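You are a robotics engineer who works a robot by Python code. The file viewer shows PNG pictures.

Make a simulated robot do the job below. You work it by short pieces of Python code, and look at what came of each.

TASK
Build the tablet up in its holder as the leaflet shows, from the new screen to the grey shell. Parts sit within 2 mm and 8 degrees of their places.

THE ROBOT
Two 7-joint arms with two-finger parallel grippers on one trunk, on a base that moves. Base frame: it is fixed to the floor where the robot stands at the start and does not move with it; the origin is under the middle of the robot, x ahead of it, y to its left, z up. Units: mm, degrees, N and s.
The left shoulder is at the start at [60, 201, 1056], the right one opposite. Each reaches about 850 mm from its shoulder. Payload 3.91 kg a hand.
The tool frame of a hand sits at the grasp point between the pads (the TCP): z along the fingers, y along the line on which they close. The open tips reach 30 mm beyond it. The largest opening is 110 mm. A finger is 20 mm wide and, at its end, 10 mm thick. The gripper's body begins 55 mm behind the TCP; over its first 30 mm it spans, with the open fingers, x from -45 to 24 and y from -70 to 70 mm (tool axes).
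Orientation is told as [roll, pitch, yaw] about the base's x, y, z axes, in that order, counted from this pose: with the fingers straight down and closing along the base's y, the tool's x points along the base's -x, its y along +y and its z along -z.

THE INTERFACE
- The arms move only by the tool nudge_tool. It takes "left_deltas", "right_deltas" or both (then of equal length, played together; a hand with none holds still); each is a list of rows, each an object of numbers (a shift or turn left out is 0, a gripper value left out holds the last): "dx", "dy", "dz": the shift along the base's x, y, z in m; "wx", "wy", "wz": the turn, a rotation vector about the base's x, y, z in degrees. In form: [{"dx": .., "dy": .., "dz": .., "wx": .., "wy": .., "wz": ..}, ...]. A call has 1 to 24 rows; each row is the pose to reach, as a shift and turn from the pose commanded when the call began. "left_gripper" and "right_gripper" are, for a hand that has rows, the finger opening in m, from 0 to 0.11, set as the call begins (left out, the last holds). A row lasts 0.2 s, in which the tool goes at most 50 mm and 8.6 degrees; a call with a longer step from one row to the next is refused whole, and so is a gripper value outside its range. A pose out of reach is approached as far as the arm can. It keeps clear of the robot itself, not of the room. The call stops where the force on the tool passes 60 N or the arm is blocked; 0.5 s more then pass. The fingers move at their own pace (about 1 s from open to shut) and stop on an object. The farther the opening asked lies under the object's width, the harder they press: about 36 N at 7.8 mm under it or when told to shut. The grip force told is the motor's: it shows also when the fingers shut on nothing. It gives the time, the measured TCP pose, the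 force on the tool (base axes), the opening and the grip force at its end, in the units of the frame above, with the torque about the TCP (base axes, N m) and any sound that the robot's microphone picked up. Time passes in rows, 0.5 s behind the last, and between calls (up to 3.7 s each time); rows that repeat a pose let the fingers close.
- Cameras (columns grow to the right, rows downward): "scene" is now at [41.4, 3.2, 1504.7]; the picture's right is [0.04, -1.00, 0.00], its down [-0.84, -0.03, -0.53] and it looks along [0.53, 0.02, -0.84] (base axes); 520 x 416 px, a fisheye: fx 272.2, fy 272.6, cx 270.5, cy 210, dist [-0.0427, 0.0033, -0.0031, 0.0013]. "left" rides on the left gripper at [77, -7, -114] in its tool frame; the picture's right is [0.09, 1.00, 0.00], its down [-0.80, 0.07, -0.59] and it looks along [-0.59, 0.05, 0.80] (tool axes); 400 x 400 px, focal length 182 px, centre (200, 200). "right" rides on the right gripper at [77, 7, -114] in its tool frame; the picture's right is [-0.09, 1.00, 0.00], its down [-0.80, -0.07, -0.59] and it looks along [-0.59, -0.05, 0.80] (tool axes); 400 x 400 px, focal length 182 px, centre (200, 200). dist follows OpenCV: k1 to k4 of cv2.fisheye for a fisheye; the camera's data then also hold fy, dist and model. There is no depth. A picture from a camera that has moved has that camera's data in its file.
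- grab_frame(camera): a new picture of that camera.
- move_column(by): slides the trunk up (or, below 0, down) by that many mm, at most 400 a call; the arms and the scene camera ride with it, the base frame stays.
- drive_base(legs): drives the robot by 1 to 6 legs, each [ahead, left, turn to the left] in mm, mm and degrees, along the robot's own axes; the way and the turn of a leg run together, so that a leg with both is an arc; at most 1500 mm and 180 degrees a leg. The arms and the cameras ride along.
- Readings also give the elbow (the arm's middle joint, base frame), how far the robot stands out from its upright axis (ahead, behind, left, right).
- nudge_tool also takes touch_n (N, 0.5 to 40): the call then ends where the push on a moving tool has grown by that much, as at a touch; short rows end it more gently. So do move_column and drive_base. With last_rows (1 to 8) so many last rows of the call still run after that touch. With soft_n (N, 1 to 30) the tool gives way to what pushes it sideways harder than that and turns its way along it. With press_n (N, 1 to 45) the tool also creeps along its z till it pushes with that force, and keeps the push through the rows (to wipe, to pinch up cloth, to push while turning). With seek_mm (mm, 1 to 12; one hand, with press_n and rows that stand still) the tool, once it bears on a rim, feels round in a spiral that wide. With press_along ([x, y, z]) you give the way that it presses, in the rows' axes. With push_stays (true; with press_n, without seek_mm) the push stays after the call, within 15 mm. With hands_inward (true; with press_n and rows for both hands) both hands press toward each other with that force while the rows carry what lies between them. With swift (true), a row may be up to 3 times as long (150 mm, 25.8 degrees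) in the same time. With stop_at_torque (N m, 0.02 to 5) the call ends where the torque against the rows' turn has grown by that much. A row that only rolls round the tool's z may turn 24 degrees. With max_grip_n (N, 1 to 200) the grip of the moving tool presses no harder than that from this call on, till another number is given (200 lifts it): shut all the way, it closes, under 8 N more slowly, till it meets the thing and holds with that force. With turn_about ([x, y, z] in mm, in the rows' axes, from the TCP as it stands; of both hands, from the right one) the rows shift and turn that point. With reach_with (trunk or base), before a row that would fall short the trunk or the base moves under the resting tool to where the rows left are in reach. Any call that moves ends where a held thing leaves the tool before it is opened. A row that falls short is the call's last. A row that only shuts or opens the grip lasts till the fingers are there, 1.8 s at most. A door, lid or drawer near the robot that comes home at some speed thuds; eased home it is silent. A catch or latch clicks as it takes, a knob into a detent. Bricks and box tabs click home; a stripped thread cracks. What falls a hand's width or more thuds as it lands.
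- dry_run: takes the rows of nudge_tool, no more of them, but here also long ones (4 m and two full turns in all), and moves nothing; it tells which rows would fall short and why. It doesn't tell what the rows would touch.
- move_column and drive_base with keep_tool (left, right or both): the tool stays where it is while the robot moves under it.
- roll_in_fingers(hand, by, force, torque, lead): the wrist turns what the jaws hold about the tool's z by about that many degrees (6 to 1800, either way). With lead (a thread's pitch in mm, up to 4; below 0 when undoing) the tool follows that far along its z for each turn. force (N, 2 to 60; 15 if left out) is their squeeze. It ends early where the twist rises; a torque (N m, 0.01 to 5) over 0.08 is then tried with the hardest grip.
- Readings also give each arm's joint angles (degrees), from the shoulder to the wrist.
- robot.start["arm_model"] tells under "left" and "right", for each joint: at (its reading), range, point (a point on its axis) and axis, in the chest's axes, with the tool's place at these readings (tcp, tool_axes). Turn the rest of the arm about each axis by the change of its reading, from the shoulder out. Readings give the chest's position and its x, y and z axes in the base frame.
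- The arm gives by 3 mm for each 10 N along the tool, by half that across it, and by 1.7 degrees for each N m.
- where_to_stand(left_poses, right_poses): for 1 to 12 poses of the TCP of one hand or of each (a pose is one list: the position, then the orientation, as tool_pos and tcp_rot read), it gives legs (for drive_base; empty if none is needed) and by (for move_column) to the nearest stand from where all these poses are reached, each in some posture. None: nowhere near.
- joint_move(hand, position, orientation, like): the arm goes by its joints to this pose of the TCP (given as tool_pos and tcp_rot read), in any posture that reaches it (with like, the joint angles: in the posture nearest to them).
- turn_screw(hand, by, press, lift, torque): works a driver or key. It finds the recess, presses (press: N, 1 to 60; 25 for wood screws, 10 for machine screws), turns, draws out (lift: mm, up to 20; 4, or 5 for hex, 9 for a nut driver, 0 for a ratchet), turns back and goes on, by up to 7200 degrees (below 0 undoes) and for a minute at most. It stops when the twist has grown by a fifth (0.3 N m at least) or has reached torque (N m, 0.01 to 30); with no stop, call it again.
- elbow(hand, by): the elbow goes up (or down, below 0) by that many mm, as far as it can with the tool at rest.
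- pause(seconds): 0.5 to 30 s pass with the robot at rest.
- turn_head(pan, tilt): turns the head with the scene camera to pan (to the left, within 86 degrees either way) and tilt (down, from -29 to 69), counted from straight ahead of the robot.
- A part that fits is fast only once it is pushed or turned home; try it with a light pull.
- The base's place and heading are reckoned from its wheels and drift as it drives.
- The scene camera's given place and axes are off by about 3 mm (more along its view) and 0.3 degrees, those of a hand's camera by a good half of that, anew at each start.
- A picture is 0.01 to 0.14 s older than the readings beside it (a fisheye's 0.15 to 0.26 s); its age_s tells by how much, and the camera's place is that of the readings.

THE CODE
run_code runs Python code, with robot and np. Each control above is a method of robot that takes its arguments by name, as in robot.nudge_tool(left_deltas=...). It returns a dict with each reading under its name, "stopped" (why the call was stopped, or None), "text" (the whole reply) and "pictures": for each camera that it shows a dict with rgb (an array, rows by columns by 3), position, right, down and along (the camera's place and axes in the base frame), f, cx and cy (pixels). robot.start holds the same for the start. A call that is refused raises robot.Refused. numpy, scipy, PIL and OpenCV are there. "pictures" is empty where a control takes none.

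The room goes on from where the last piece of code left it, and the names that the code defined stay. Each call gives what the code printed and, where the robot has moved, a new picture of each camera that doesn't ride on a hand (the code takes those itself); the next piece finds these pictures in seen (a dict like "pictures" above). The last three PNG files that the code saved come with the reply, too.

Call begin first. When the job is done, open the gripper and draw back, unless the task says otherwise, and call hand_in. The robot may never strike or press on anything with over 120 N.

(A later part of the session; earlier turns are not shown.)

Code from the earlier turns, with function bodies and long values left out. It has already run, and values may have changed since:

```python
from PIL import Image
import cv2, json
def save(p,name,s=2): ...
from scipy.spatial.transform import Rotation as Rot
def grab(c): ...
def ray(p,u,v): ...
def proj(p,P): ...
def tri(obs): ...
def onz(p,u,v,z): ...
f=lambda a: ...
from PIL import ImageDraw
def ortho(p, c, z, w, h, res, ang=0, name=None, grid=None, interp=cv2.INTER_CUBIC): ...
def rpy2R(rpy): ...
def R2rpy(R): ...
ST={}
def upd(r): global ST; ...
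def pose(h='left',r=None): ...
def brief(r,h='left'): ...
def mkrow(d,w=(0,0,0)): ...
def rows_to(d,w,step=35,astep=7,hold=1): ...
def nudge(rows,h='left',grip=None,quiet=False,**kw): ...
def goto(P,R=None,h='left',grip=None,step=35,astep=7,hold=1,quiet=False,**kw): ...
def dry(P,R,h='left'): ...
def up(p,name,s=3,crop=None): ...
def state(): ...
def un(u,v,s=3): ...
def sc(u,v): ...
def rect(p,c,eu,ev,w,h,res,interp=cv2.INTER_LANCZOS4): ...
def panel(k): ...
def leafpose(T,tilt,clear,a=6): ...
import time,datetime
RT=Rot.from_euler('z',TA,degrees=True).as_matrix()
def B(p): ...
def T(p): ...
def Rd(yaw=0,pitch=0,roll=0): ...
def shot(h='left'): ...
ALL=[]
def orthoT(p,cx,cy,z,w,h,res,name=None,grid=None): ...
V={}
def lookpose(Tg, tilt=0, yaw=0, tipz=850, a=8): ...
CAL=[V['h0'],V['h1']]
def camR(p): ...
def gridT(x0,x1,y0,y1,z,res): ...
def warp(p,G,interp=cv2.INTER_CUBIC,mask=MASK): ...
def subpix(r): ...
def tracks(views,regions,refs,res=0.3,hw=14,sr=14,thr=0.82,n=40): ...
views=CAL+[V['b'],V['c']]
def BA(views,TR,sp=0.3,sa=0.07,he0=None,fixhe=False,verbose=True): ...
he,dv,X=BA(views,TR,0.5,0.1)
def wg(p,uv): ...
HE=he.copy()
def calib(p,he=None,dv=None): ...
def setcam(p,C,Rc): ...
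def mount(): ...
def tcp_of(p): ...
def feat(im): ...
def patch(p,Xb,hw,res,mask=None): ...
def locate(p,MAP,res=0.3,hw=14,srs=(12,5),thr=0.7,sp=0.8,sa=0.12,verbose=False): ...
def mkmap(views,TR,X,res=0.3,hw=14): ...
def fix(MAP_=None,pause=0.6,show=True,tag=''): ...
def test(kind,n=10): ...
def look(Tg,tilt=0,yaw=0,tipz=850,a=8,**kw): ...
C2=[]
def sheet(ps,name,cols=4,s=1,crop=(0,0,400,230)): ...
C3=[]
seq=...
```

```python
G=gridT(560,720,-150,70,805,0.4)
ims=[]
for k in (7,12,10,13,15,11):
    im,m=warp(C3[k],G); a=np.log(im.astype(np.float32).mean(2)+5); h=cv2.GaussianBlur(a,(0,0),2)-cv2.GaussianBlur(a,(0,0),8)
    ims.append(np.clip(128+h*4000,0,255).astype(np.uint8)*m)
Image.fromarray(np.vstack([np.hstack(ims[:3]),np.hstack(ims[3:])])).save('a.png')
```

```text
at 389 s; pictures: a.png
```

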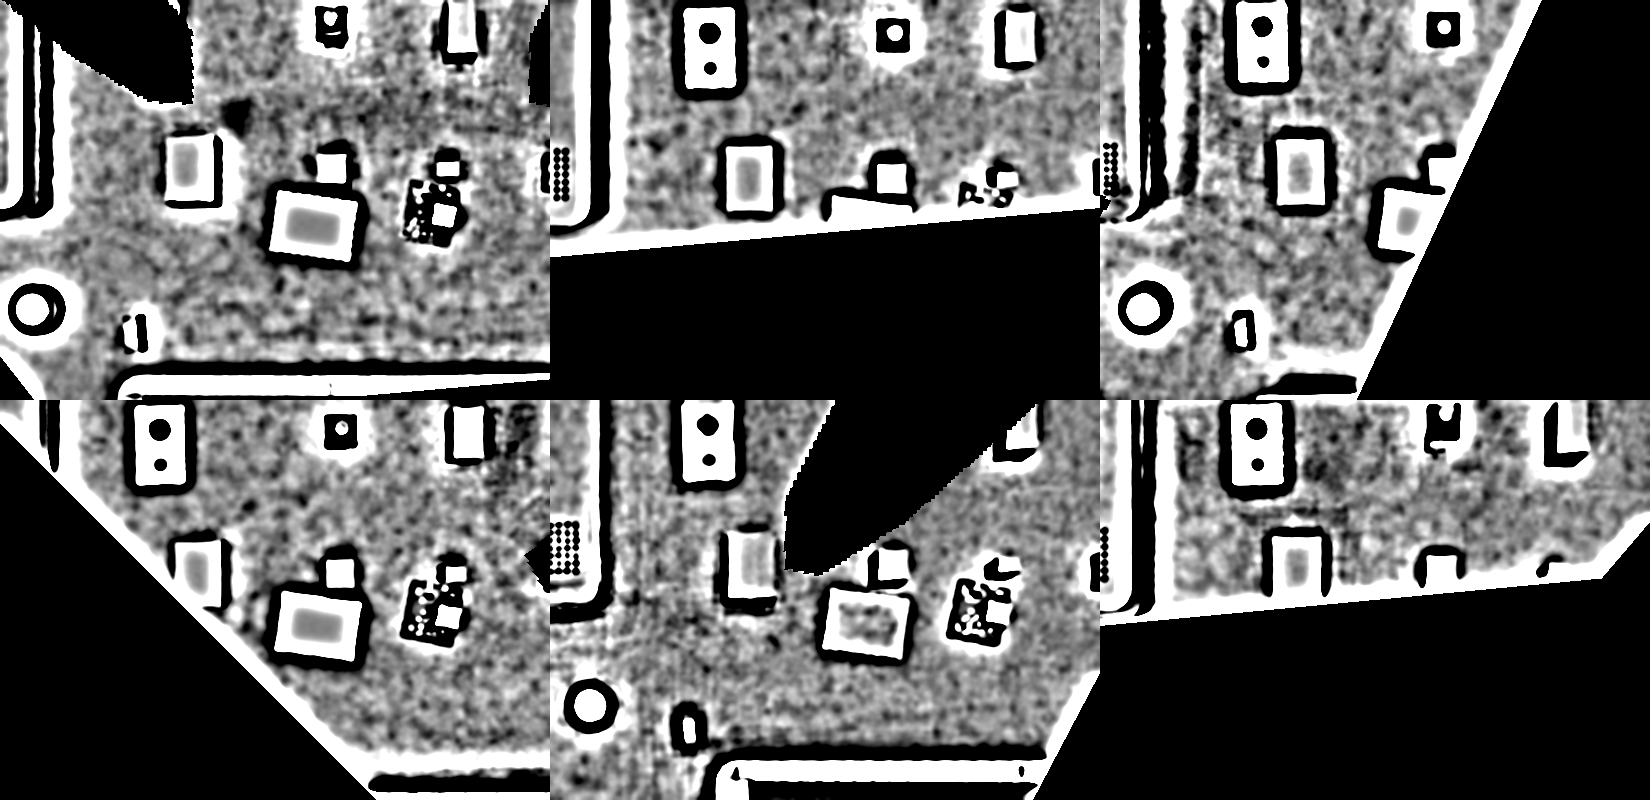

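```python
VW=CAL+[V['a'],V['b'],V['c']]+C2+C3
for p in VW: calib(p,HE)
for p,d in zip(views,dv): calib(p,HE,d)
def tracks2(views,regions,refs=3,res=0.3,hw=13,sr=9,thr=0.8,n=25,maxang=38,maxd=300):
    TR=[]
    for (x0,x1,y0,y1,z) in regions:
        G=gridT(x0-9,x1+9,y0-9,y1+9,z,res); c=B(G.mean((0,1)))
        dist=np.array([np.linalg.norm(p['position']-c) for p in views])
        idx=[k for k in range(len(views)) if dist[k]<maxd]
        W={k:warp(views[k],G) for k in idx}; idx=[k for k in idx if W[k][1].mean()>0.2]
        g={k:feat(W[k][0]) for k in idx}
        dirs={k:(c-views[k]['position'])/dist[k] for k in idx}
        sc={k:W[k][1].mean()*(-dirs[k][2])/dist[k] for k in idx}
        chosen=[]
        for k in sorted(idx,key=lambda k:-sc[k]):
            if all(dirs[k]@dirs[j]<np.cos(np.radians(18)) for j in chosen): chosen.append(k)
        for r in chosen[:refs]:
            m=cv2.erode(W[r][1].astype(np.uint8),np.ones((2*hw+13,2*hw+13),np.uint8)); e=int(9/res); m[:e]=0;m[-e:]=0;m[:,:e]=0;m[:,-e:]=0
            cs=cv2.goodFeaturesToTrack(np.sqrt((g[r]**2).sum(2))*0+g[r].mean(2),n,0.03,14,mask=m,blockSize=9)
            if cs is None: continue
            for j,i in cs[:,0].astype(int):
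                t=g[r][i-hw:i+hw+1,j-hw:j+hw+1]; ob=[(r,*proj(views[r],B(G[i,j])))]
                for k in idx:
                    if k==r or dirs[k]@dirs[r]<np.cos(np.radians(maxang)): continue
                    sl=np.s_[i-hw-sr:i+hw+sr+1,j-hw-sr:j+hw+sr+1]
                    if not W[k][1][sl].all(): continue
                    s=subpix(cv2.matchTemplate(g[k][sl],t,cv2.TM_CCOEFF_NORMED))
                    if s is None or s[2]<thr or s[3][1]/s[3][0]<0.15: continue
                    Pt=G[i,j]+np.array([-(s[0]-sr)*res,-(s[1]-sr)*res,0])
                    ob.append((k,*proj(views[k],B(Pt))))
                if len(ob)>=3: TR.append((B(G[i,j]),ob))
    return TR
REG=[(525,575,-320,-235,811.5),(520,570,-405,-320,811.5),(430,510,-420,-330,813),(430,510,-330,-235,813),
     (515,575,-198,-155,829),(450,515,-198,-155,828),(530,552,-208,-196,826),(470,490,-208,-196,826),
     (515,575,-10,15,830),(450,515,-10,15,830),(555,575,-105,-60,830),(450,468,-105,-60,830),(530,552,12,25,826),(470,490,12,25,826),
     (595,635,-112,-30,806),(660,705,-10,20,806),(620,660,-160,15,810),(675,705,-115,-50,811),(565,605,10,70,808),
     (620,660,40,90,816),(700,735,40,90,816),(430,545,70,130,812),(430,545,130,240,812),(585,620,-300,-150,809)]
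t0=time.time(); TR2=tracks2(VW,REG,4); print(len(TR2),time.time()-t0); cnt=np.bincount([o[0] for t in TR2 for o in t[1]],minlength=len(VW)); print(cnt)
he2,dv2,X2=BA(VW,TR2,0.55,0.09,he0=HE); print(time.time()-t0); print(dv2.std(0).round(2))
```

```text
625 86.39114046096802
[116  74  90  50  27  65  45 101 124 196 178 187 140  46  36  66 117  95  18 118 205  72  26  47  39  43  62  66  47  25  38   8  39  76  38   3  44  18  63
  41  25  54 146  91  86 121 138 123 178  75  54  47  38  31  46  66 108  92  37  84  55  43  34   9  22  19   2  26  24]
it 12 he [-1.35  0.26  2.42 -0.27 -0.16 -0.06  0.04] +- [0.11 0.24 0.22 0.03 0.03 0.02 0.08] rms px 0.17 med 0.068
97.27566146850586
[0.53 0.51 0.58 0.05 0.05 0.08]
at 389 s; pictures: none, as the robot has not moved
```

```python
HE=he2.copy()
for p,d in zip(VW,dv2): calib(p,HE,d)
GOOD=[p for p,c in zip(VW,cnt) if c>=15]
def drawgrid(im,x0,x1,y0,y1,res,grid):
    im=Image.fromarray(im); d=ImageDraw.Draw(im)
    for gx in np.arange(np.ceil(x0/grid)*grid,x1,grid):
        i=(x1-gx)/res; d.text((1,i-5),'%g'%gx,fill=(255,255,0),stroke_width=1,stroke_fill=(0,0,0))
        for gy in np.arange(np.ceil(y0/grid)*grid,y1,grid):
            j=(y1-gy)/res; d.line([(j-3,i),(j+3,i)],fill=(255,0,255)); d.line([(j,i-3),(j,i+3)],fill=(255,0,255))
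    for gy in np.arange(np.ceil(y0/grid)*grid,y1,grid):
        j=(y1-gy)/res; d.text((j-10,1),'%g'%gy,fill=(255,255,0),stroke_width=1,stroke_fill=(0,0,0))
    return np.array(im)
def fuse(ps,x0,x1,y0,y1,z,res,maxd=215,maxang=40,grid=None,sharp=0.0,ret=False,nosat=False):
    G=gridT(x0,x1,y0,y1,z,res); Gb=G@RT.T; acc=0;ws=1e-6;n=0
    c=Gb.mean((0,1))
    for p in ps:
        if np.linalg.norm(c-p['position'])>maxd+np.hypot(x1-x0,y1-y0)/2: continue
        im,m=warp(p,G)
        D=Gb-p['position']; dist=np.linalg.norm(D,axis=2); ca=-D[...,2]/dist
        m=m&(dist<maxd)&(ca>np.cos(np.radians(maxang)))
        if m.mean()<0.02: continue
        w=cv2.GaussianBlur(cv2.erode(m.astype(np.uint8),np.ones((9,9),np.uint8)).astype(np.float32),(0,0),3)*m*(150/(D@p['along']))**2
        if nosat: w=w*(0.02+np.clip(1-3*cv2.GaussianBlur((im.min(2)>250).astype(np.float32),(0,0),3/res),0,1))
        acc=acc+im*w[...,None];ws=ws+w;n+=1
    a=(acc/ws[...,None]).astype(np.float32)
    if sharp: a=a+sharp*(a-cv2.GaussianBlur(a,(0,0),1.0/res))
    a=np.clip(a,0,255).astype(np.uint8)
    return drawgrid(a,x0,x1,y0,y1,res,grid) if grid else a
ims=[fuse(GOOD,450,578,-206,-154,z,0.13,maxang=55,maxd=180,grid=10,sharp=1.0,nosat=True) for z in (826,827.5,829,830.5)]
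Image.fromarray(np.hstack(ims)).save('a.png')
```

```text
at 389 s; pictures: a.png
```

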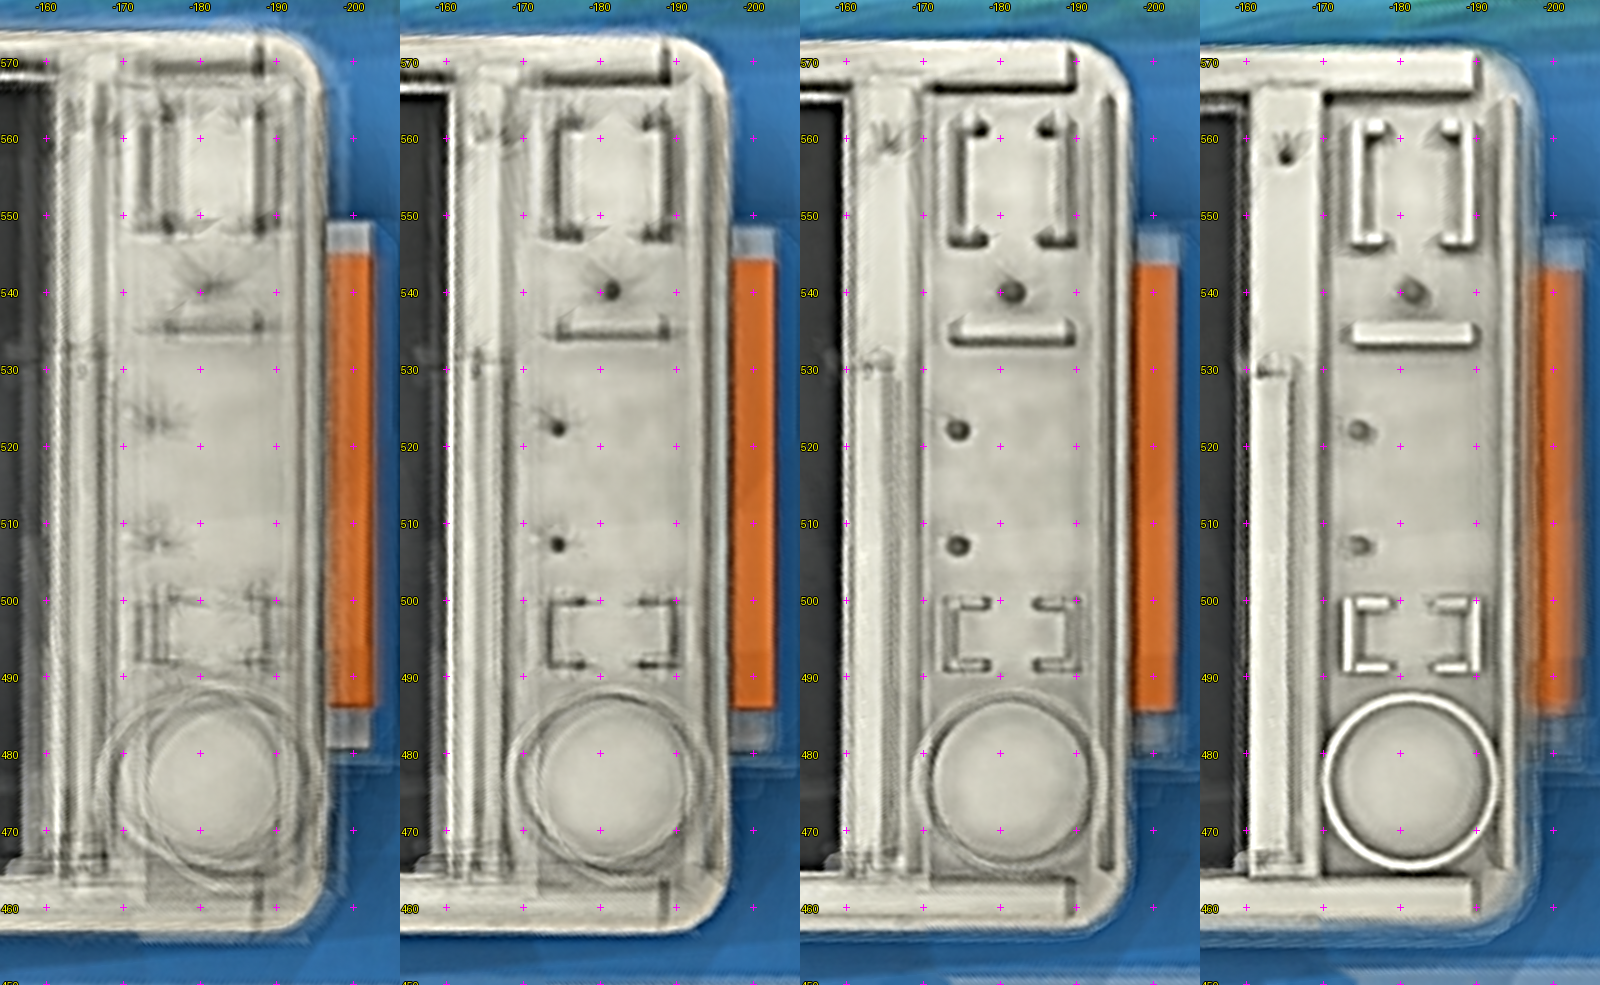

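```python
FR=[p for p in GOOD]
ims=[fuse(FR,515,576,-200,-156,z,0.11,maxang=58,maxd=180,grid=5,sharp=1.0,nosat=True) for z in (828.3,830,830.8,831.6)]
ims2=[fuse(FR,455,516,-200,-156,z,0.11,maxang=58,maxd=180,grid=5,sharp=1.0,nosat=True) for z in (828.3,830,830.8,831.6)]
Image.fromarray(np.vstack([np.hstack(ims),np.hstack(ims2)])).save('a.png')
ims=[fuse(FR,515,576,-200,-156,z,0.11,maxang=58,maxd=180,grid=5,sharp=1.0,nosat=True) for z in (832.4,833.2,834,835)]
ims2=[fuse(FR,455,516,-200,-156,z,0.11,maxang=58,maxd=180,grid=5,sharp=1.0,nosat=True) for z in (832.4,833.2,834,835)]
Image.fromarray(np.vstack([np.hstack(ims),np.hstack(ims2)])).save('b.png')
```

```text
at 389 s; pictures: a.png, b.png
```

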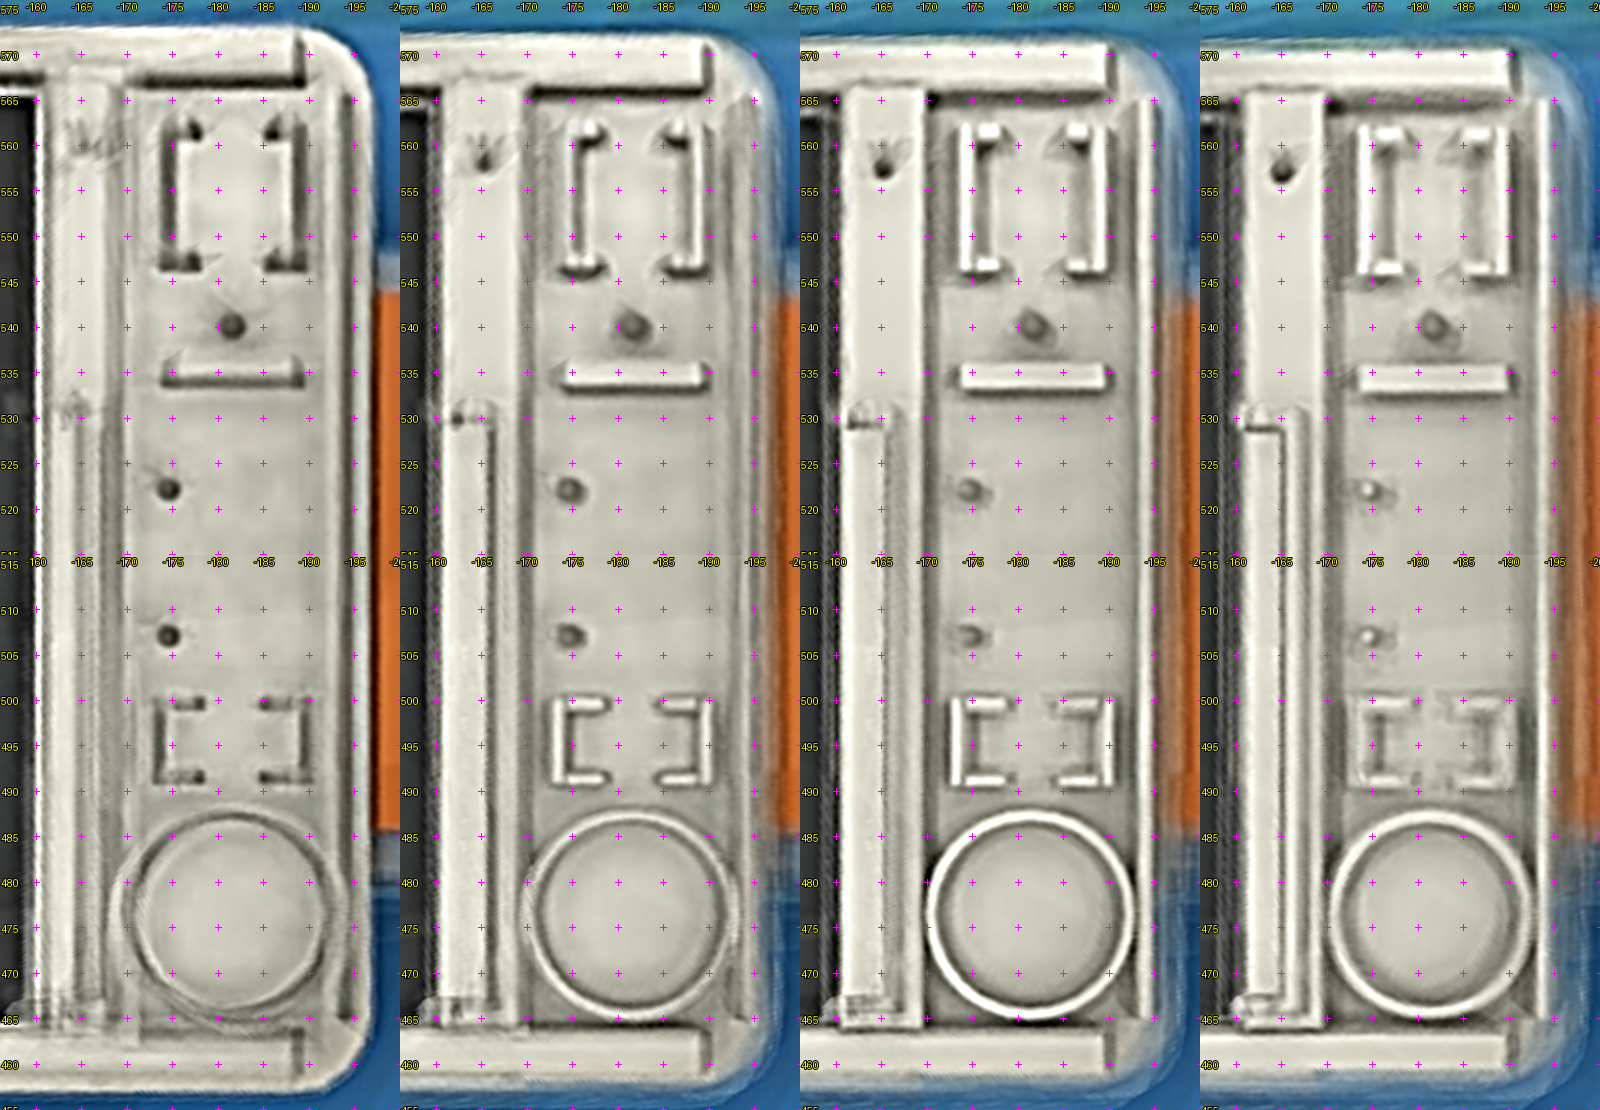

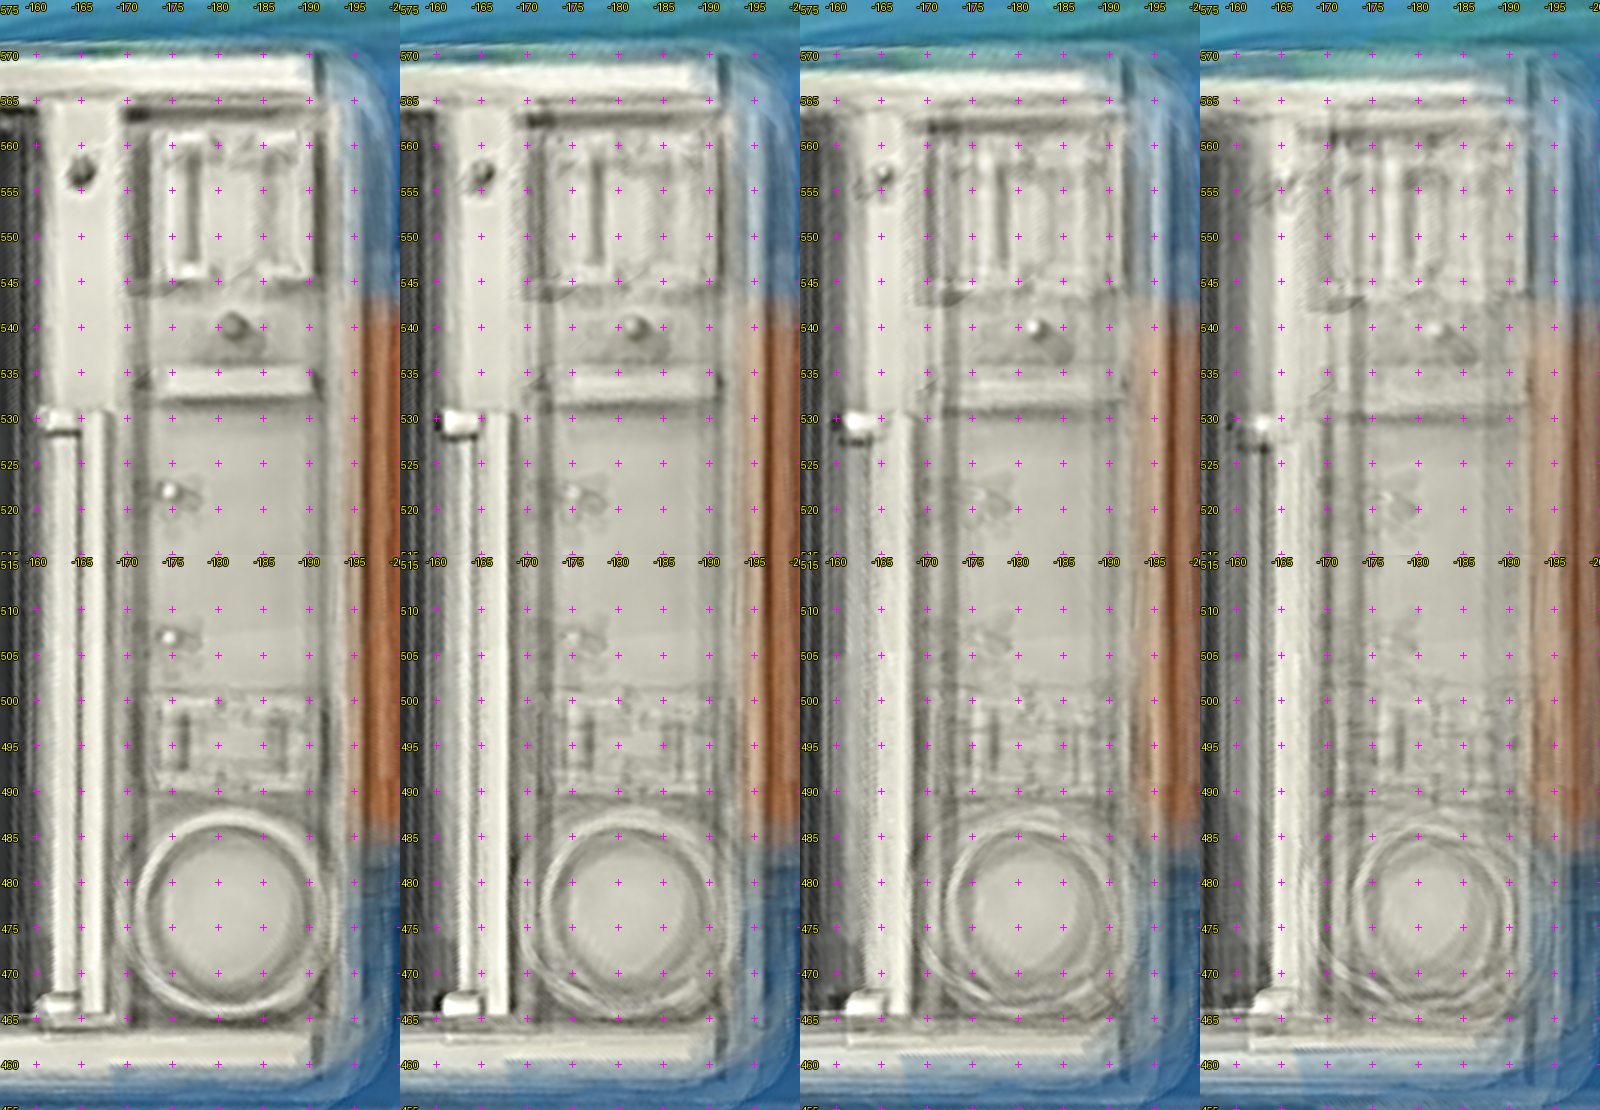

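```python
ims=[fuse(FR,515,576,-18,18,z,0.11,maxang=58,maxd=200,grid=5,sharp=1.0,nosat=True) for z in (827.3,828.3,831,832.2,833.3)]
ims2=[fuse(FR,455,516,-18,18,z,0.11,maxang=58,maxd=200,grid=5,sharp=1.0,nosat=True) for z in (827.3,828.3,831,832.2,833.3)]
Image.fromarray(np.vstack([np.hstack(ims),np.hstack(ims2)])).save('a.png')
ims=[np.vstack([fuse(FR,a,a+22,-110,-55,z,0.11,maxang=58,maxd=200,grid=5,sharp=1.0,nosat=True) for z in (827.3,828.3,829.5,831)]) for a in (555,452)]
Image.fromarray(np.hstack(ims)).save('b.png')
```

```text
at 389 s; pictures: a.png, b.png
```

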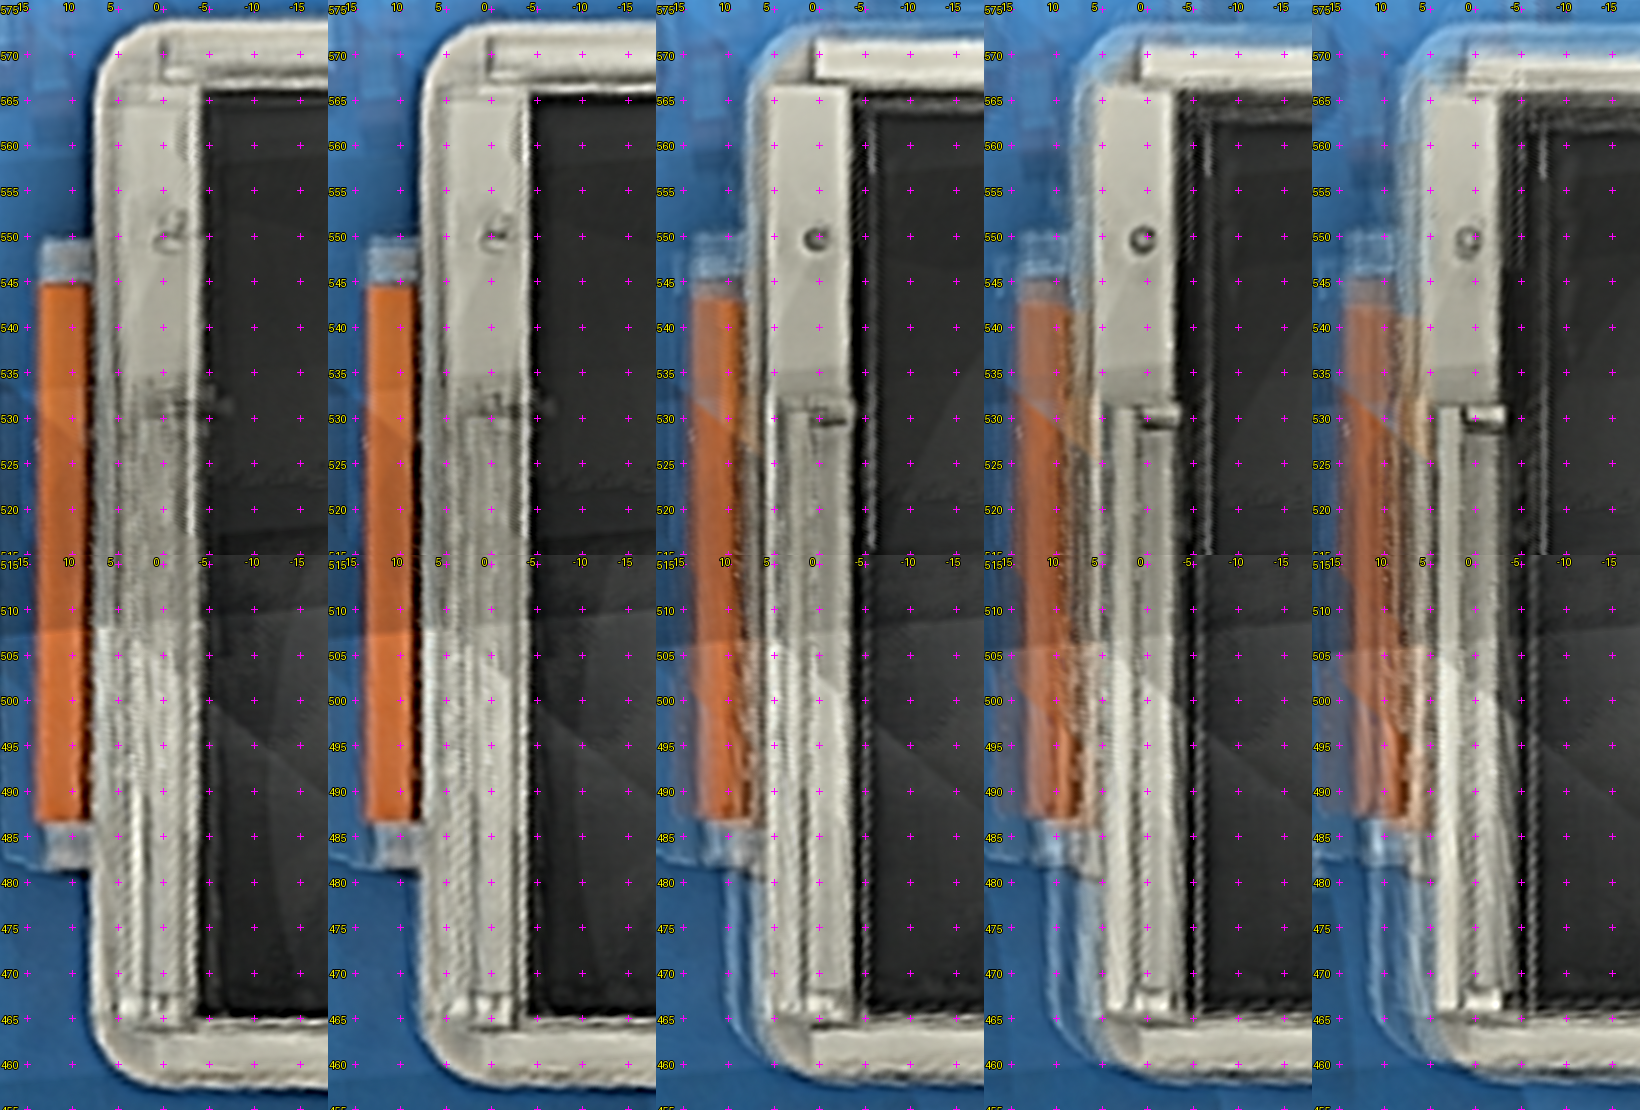

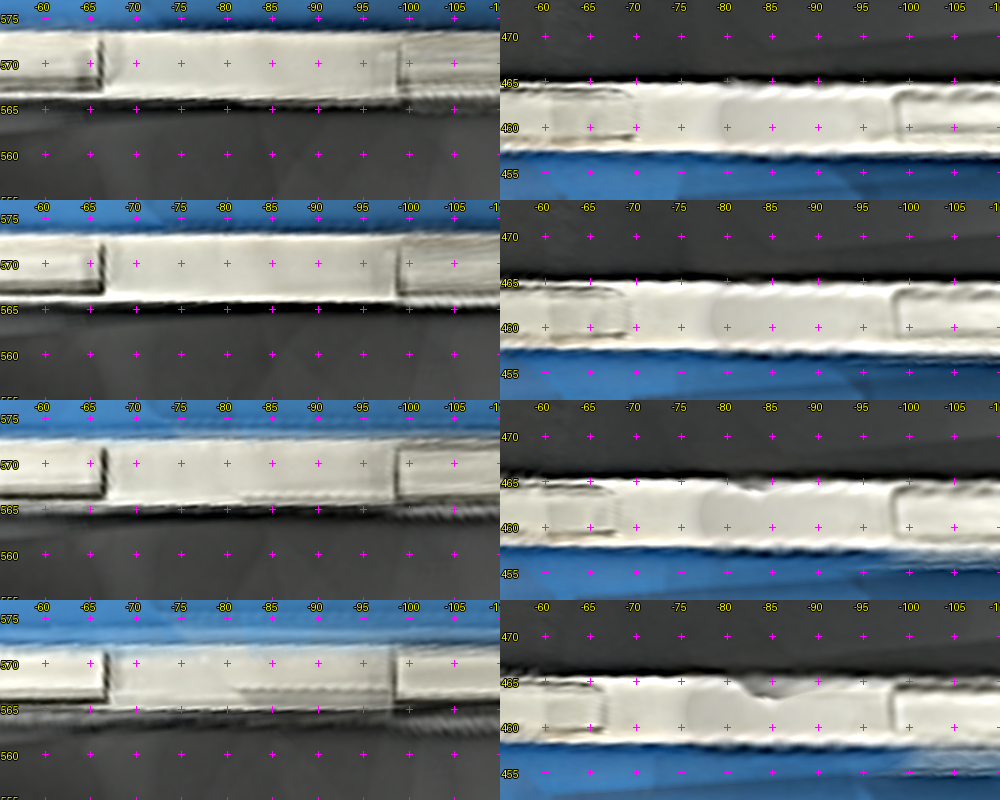

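```python
SV=[p for p,c in zip(VW,cnt) if c>=8]
Image.fromarray(fuse(SV,425,625,55,245,812.5,0.17,maxang=50,maxd=260,grid=10,sharp=0.7,nosat=True)).save('a.png')
def stack(ps,cs,zs,half=8,res=0.08,**kw):
    kw=dict(dict(maxang=58,maxd=240,grid=5,sharp=1.0,nosat=True),**kw)
    return np.vstack([np.hstack([fuse(ps,c[0]-half,c[0]+half,c[1]-half,c[1]+half,z,res,**kw) for z in zs]) for c in cs])
```

```text
at 389 s; pictures: a.png
```

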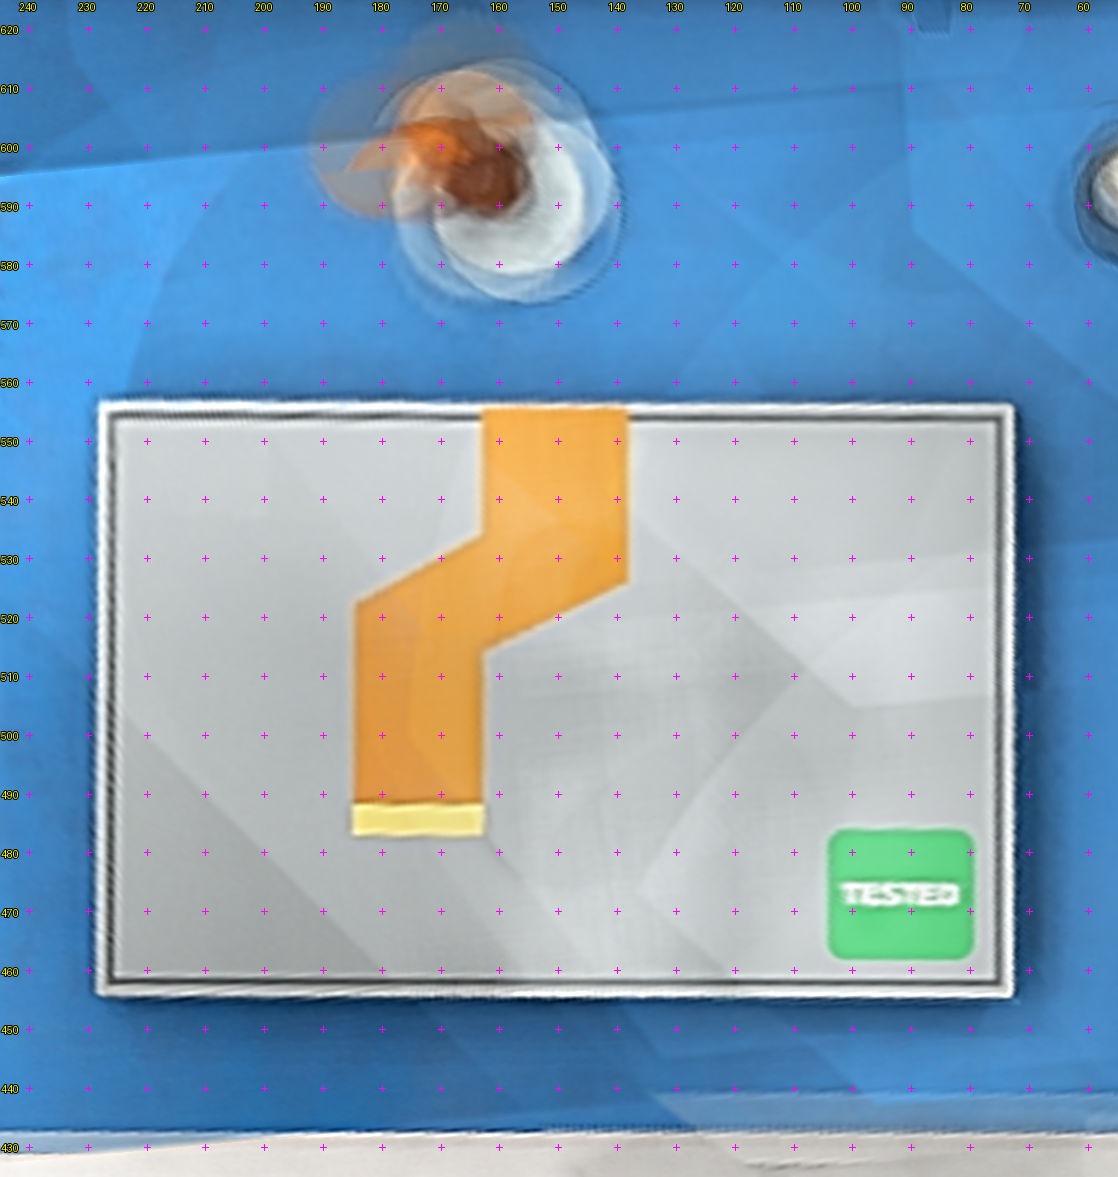

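```python
Image.fromarray(fuse(SV,565,765,30,270,817,0.17,maxang=50,maxd=270,grid=10,sharp=0.7,nosat=True)).save('a.png')
Image.fromarray(fuse(SV,425,600,-425,-225,812.5,0.15,maxang=50,maxd=230,grid=10,sharp=0.7,nosat=True)).save('b.png')
Image.fromarray(fuse(SV,565,745,-165,75,806,0.16,maxang=35,maxd=230,grid=10,sharp=0.7,nosat=False)).save('c.png')
```

```text
at 389 s; pictures: a.png, b.png, c.png
```

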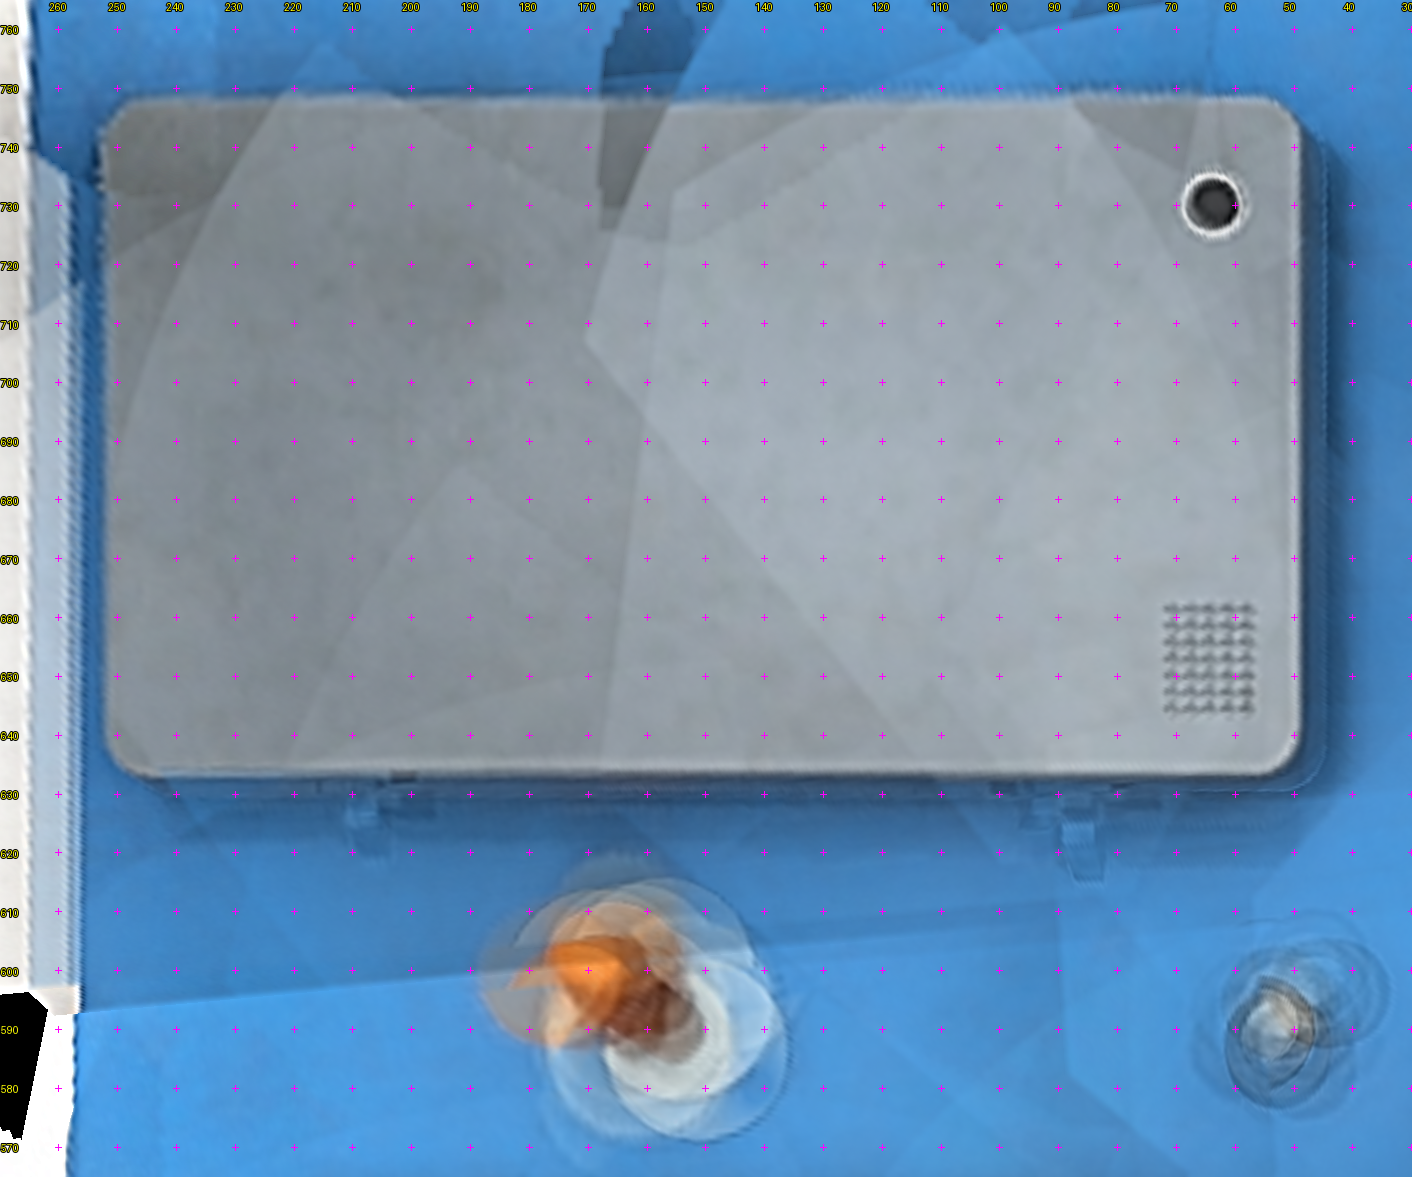

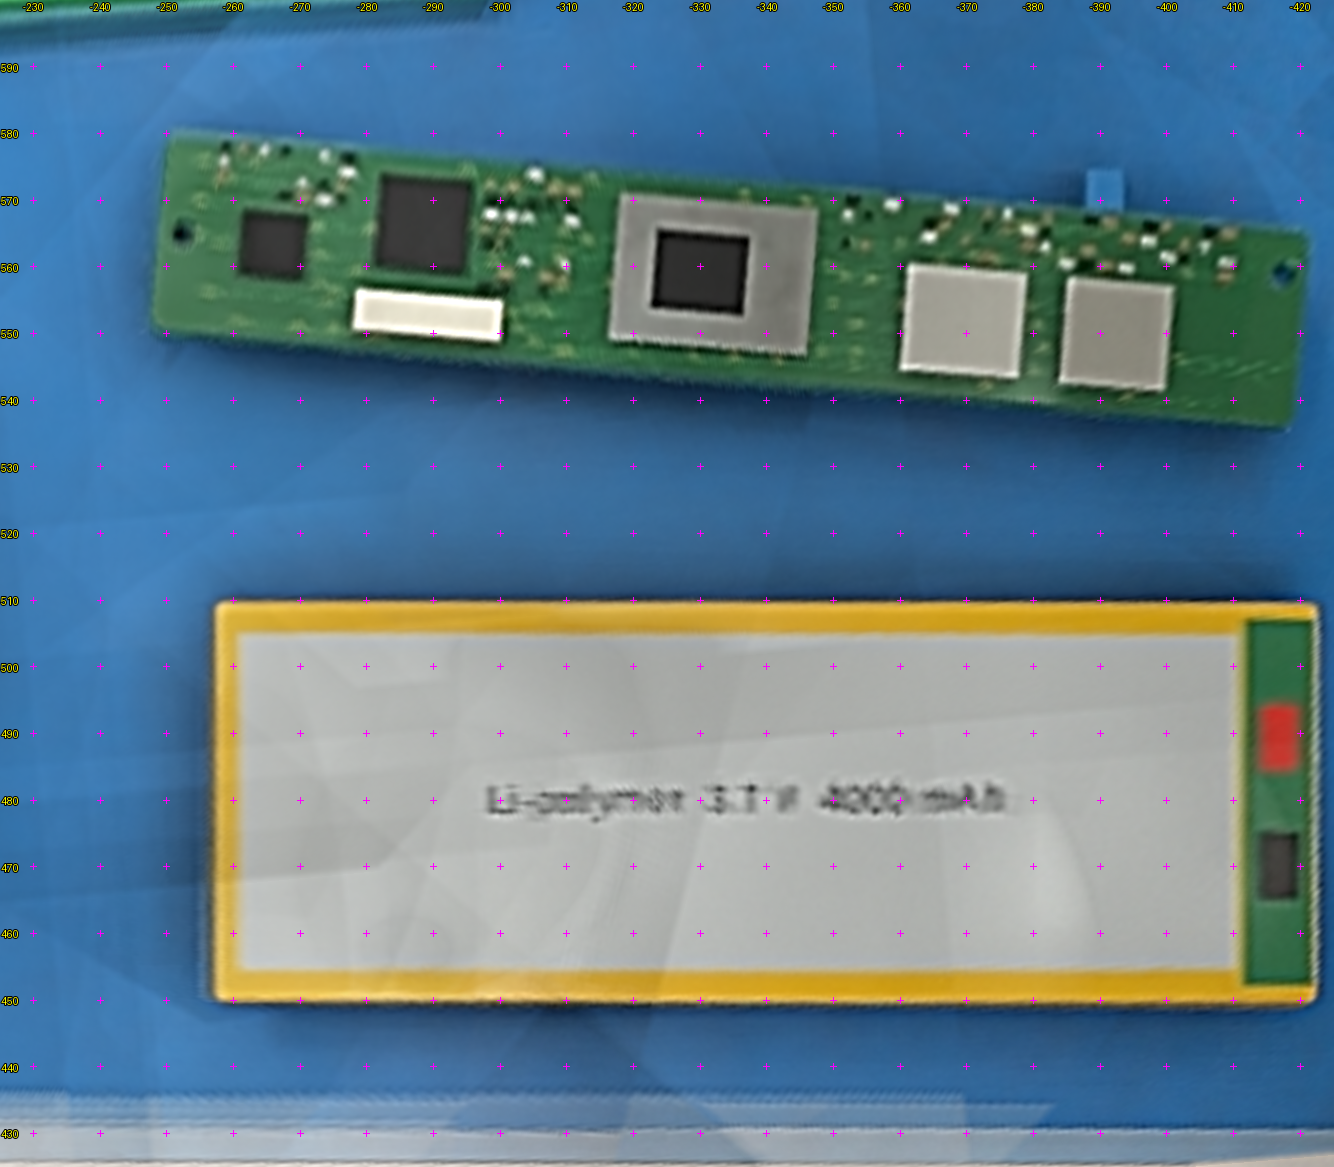

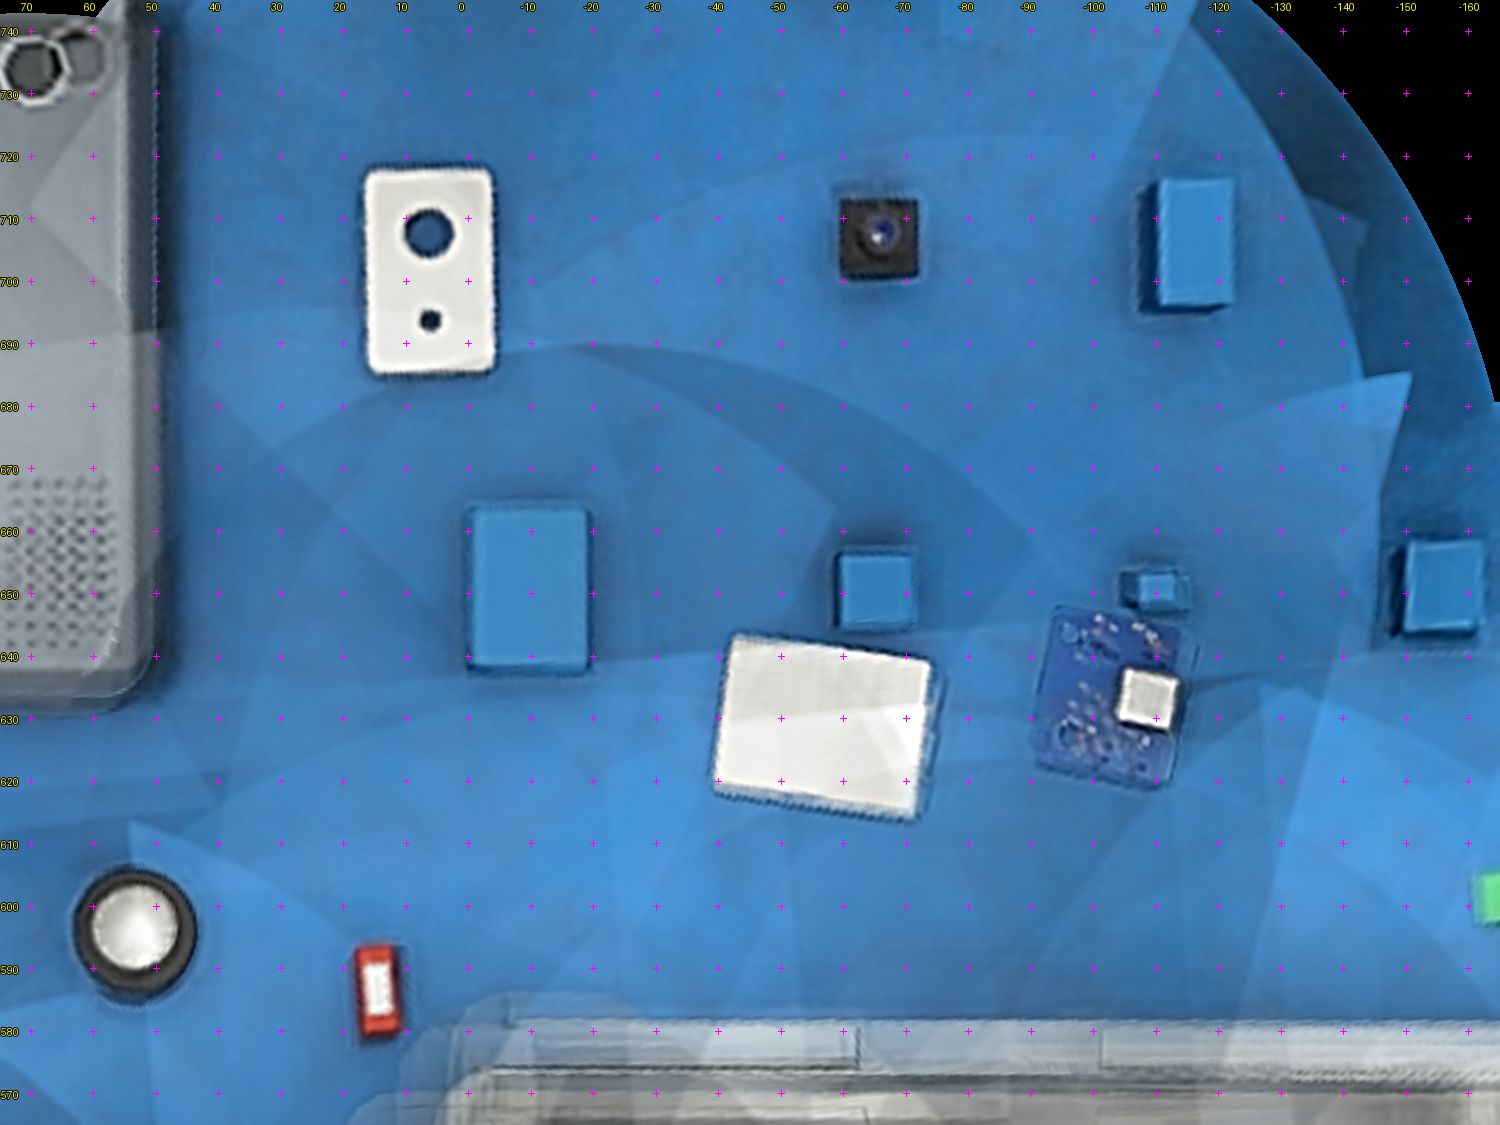

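```python
P0=[p for p in ALL[22:]]
for p in P0:
    if 'rawpos' not in p: calib(p)
mo=np.unique(np.round([rpy2R(p['rpy']).T@(p['rawpos']-p['tcp']) for p in P0],1),axis=0); print(len(mo),mo.mean(0),mo.std(0))
mr=Rot.from_matrix([rpy2R(p['rpy']).T@p['rawR'] for p in P0]); Rm0=mr.mean().as_matrix(); tm0=mo.mean(0); print(mount())
goto(B([500,160,880]),Rd(),quiet=True)
FG=[]
for g in (110,70,30,10,0):
    nudge([mkrow((0,0,0))]*5,grip=g); upd(robot.pause(seconds=0.6)); FG.append(calib(shot()))
def tool2px(p,Pt):
    t,R=tcp_of(p); return proj(p,t+np.array(Pt)@R.T)
def overlay(p,lines,crop,s,pts=()):
    im=Image.fromarray(p['rgb']).crop(crop); im=im.resize((im.width*s,im.height*s),Image.BICUBIC).rotate(180); d=ImageDraw.Draw(im)
    f=lambda q:[(im.width-1-((u-crop[0]+.5)*s-.5),im.height-1-((v-crop[1]+.5)*s-.5)) for u,v in q]
    for q,c in lines: d.line(f(q),fill=c,width=1)
    for q,c in pts:
        for u,v in f(np.atleast_2d(q)): d.line([(u-4,v),(u+4,v)],fill=c); d.line([(u,v-4),(u,v+4)],fill=c)
    return np.array(im)
ims=[]
for p in FG:
    L=[]
    for sg in (1,-1):
        y=sg*p['open']/2
        L.append((tool2px(p,[(10,y,0),(10,y,30),(-10,y,30),(-10,y,0)]),(255,0,0)))
        L.append((tool2px(p,[(10,y,30),(10,y+sg*10,30),(10,y+sg*10,20)]),(255,255,0)))
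    ims.append(overlay(p,L,(100,145,300,200),8))
Image.fromarray(np.vstack(ims[:3])).save('a.png'); Image.fromarray(np.vstack(ims[3:])).save('b.png')
```

```text
112 [  77.95803571   -6.75       -114.48839286] [0.85080197 0.89522543 0.77168016]
(array([  76.1940915 ,   -7.94671028, -112.70300149]), array([[ 0.08704368, -0.79739669, -0.5971448 ],
       [ 0.99620363,  0.07046283,  0.05112061],
       [ 0.00131311, -0.59932755,  0.80050282]]))
t=391 pos [431.5, 293.5, 880.3] rot [-0.2, -0.1, 16.6] F [0.7, -0.3, -0.4] T [-0.01, 0.02, -0.02] open 109.7 grip 0.1 stop=None left joints allow a turn about the tool's z of: [190.0, -250.0]
t=393 pos [431.5, 293.6, 880.6] rot [-0.2, -0.1, 16.6] F [0.5, 0.2, 0.4] T [-0.01, 0.02, 0.03] open 70.1 grip 0.1 stop=None left joints allow a turn about the tool's z of: [190.0, -250.0]
t=396 pos [431.2, 294.0, 880.8] rot [0.0, -0.5, 16.6] F [0.0, -0.3, 0.7] T [-0.01, 0.02, -0.02] open 30.0 grip 0.0 stop=None left joints allow a turn about the tool's z of: [190.0, -250.0]
t=398 pos [431.5, 293.7, 880.2] rot [0.0, -0.4, 16.6] F [0.1, 0.2, 0.4] T [-0.01, 0.0, 0.03] open 10.1 grip 0.2 stop=None left joints allow a turn about the tool's z of: [190.0, -250.0]
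t=400 pos [431.5, 293.8, 880.5] rot [0.0, -0.3, 16.7] F [-0.1, 0.2, -0.3] T [0.0, 0.01, 0.0] open 0.0 grip 27.4 stop=None left joints allow a turn about the tool's z of: [190.0, -250.0]
at 401 s; pictures: scene, a.png, b.png
```

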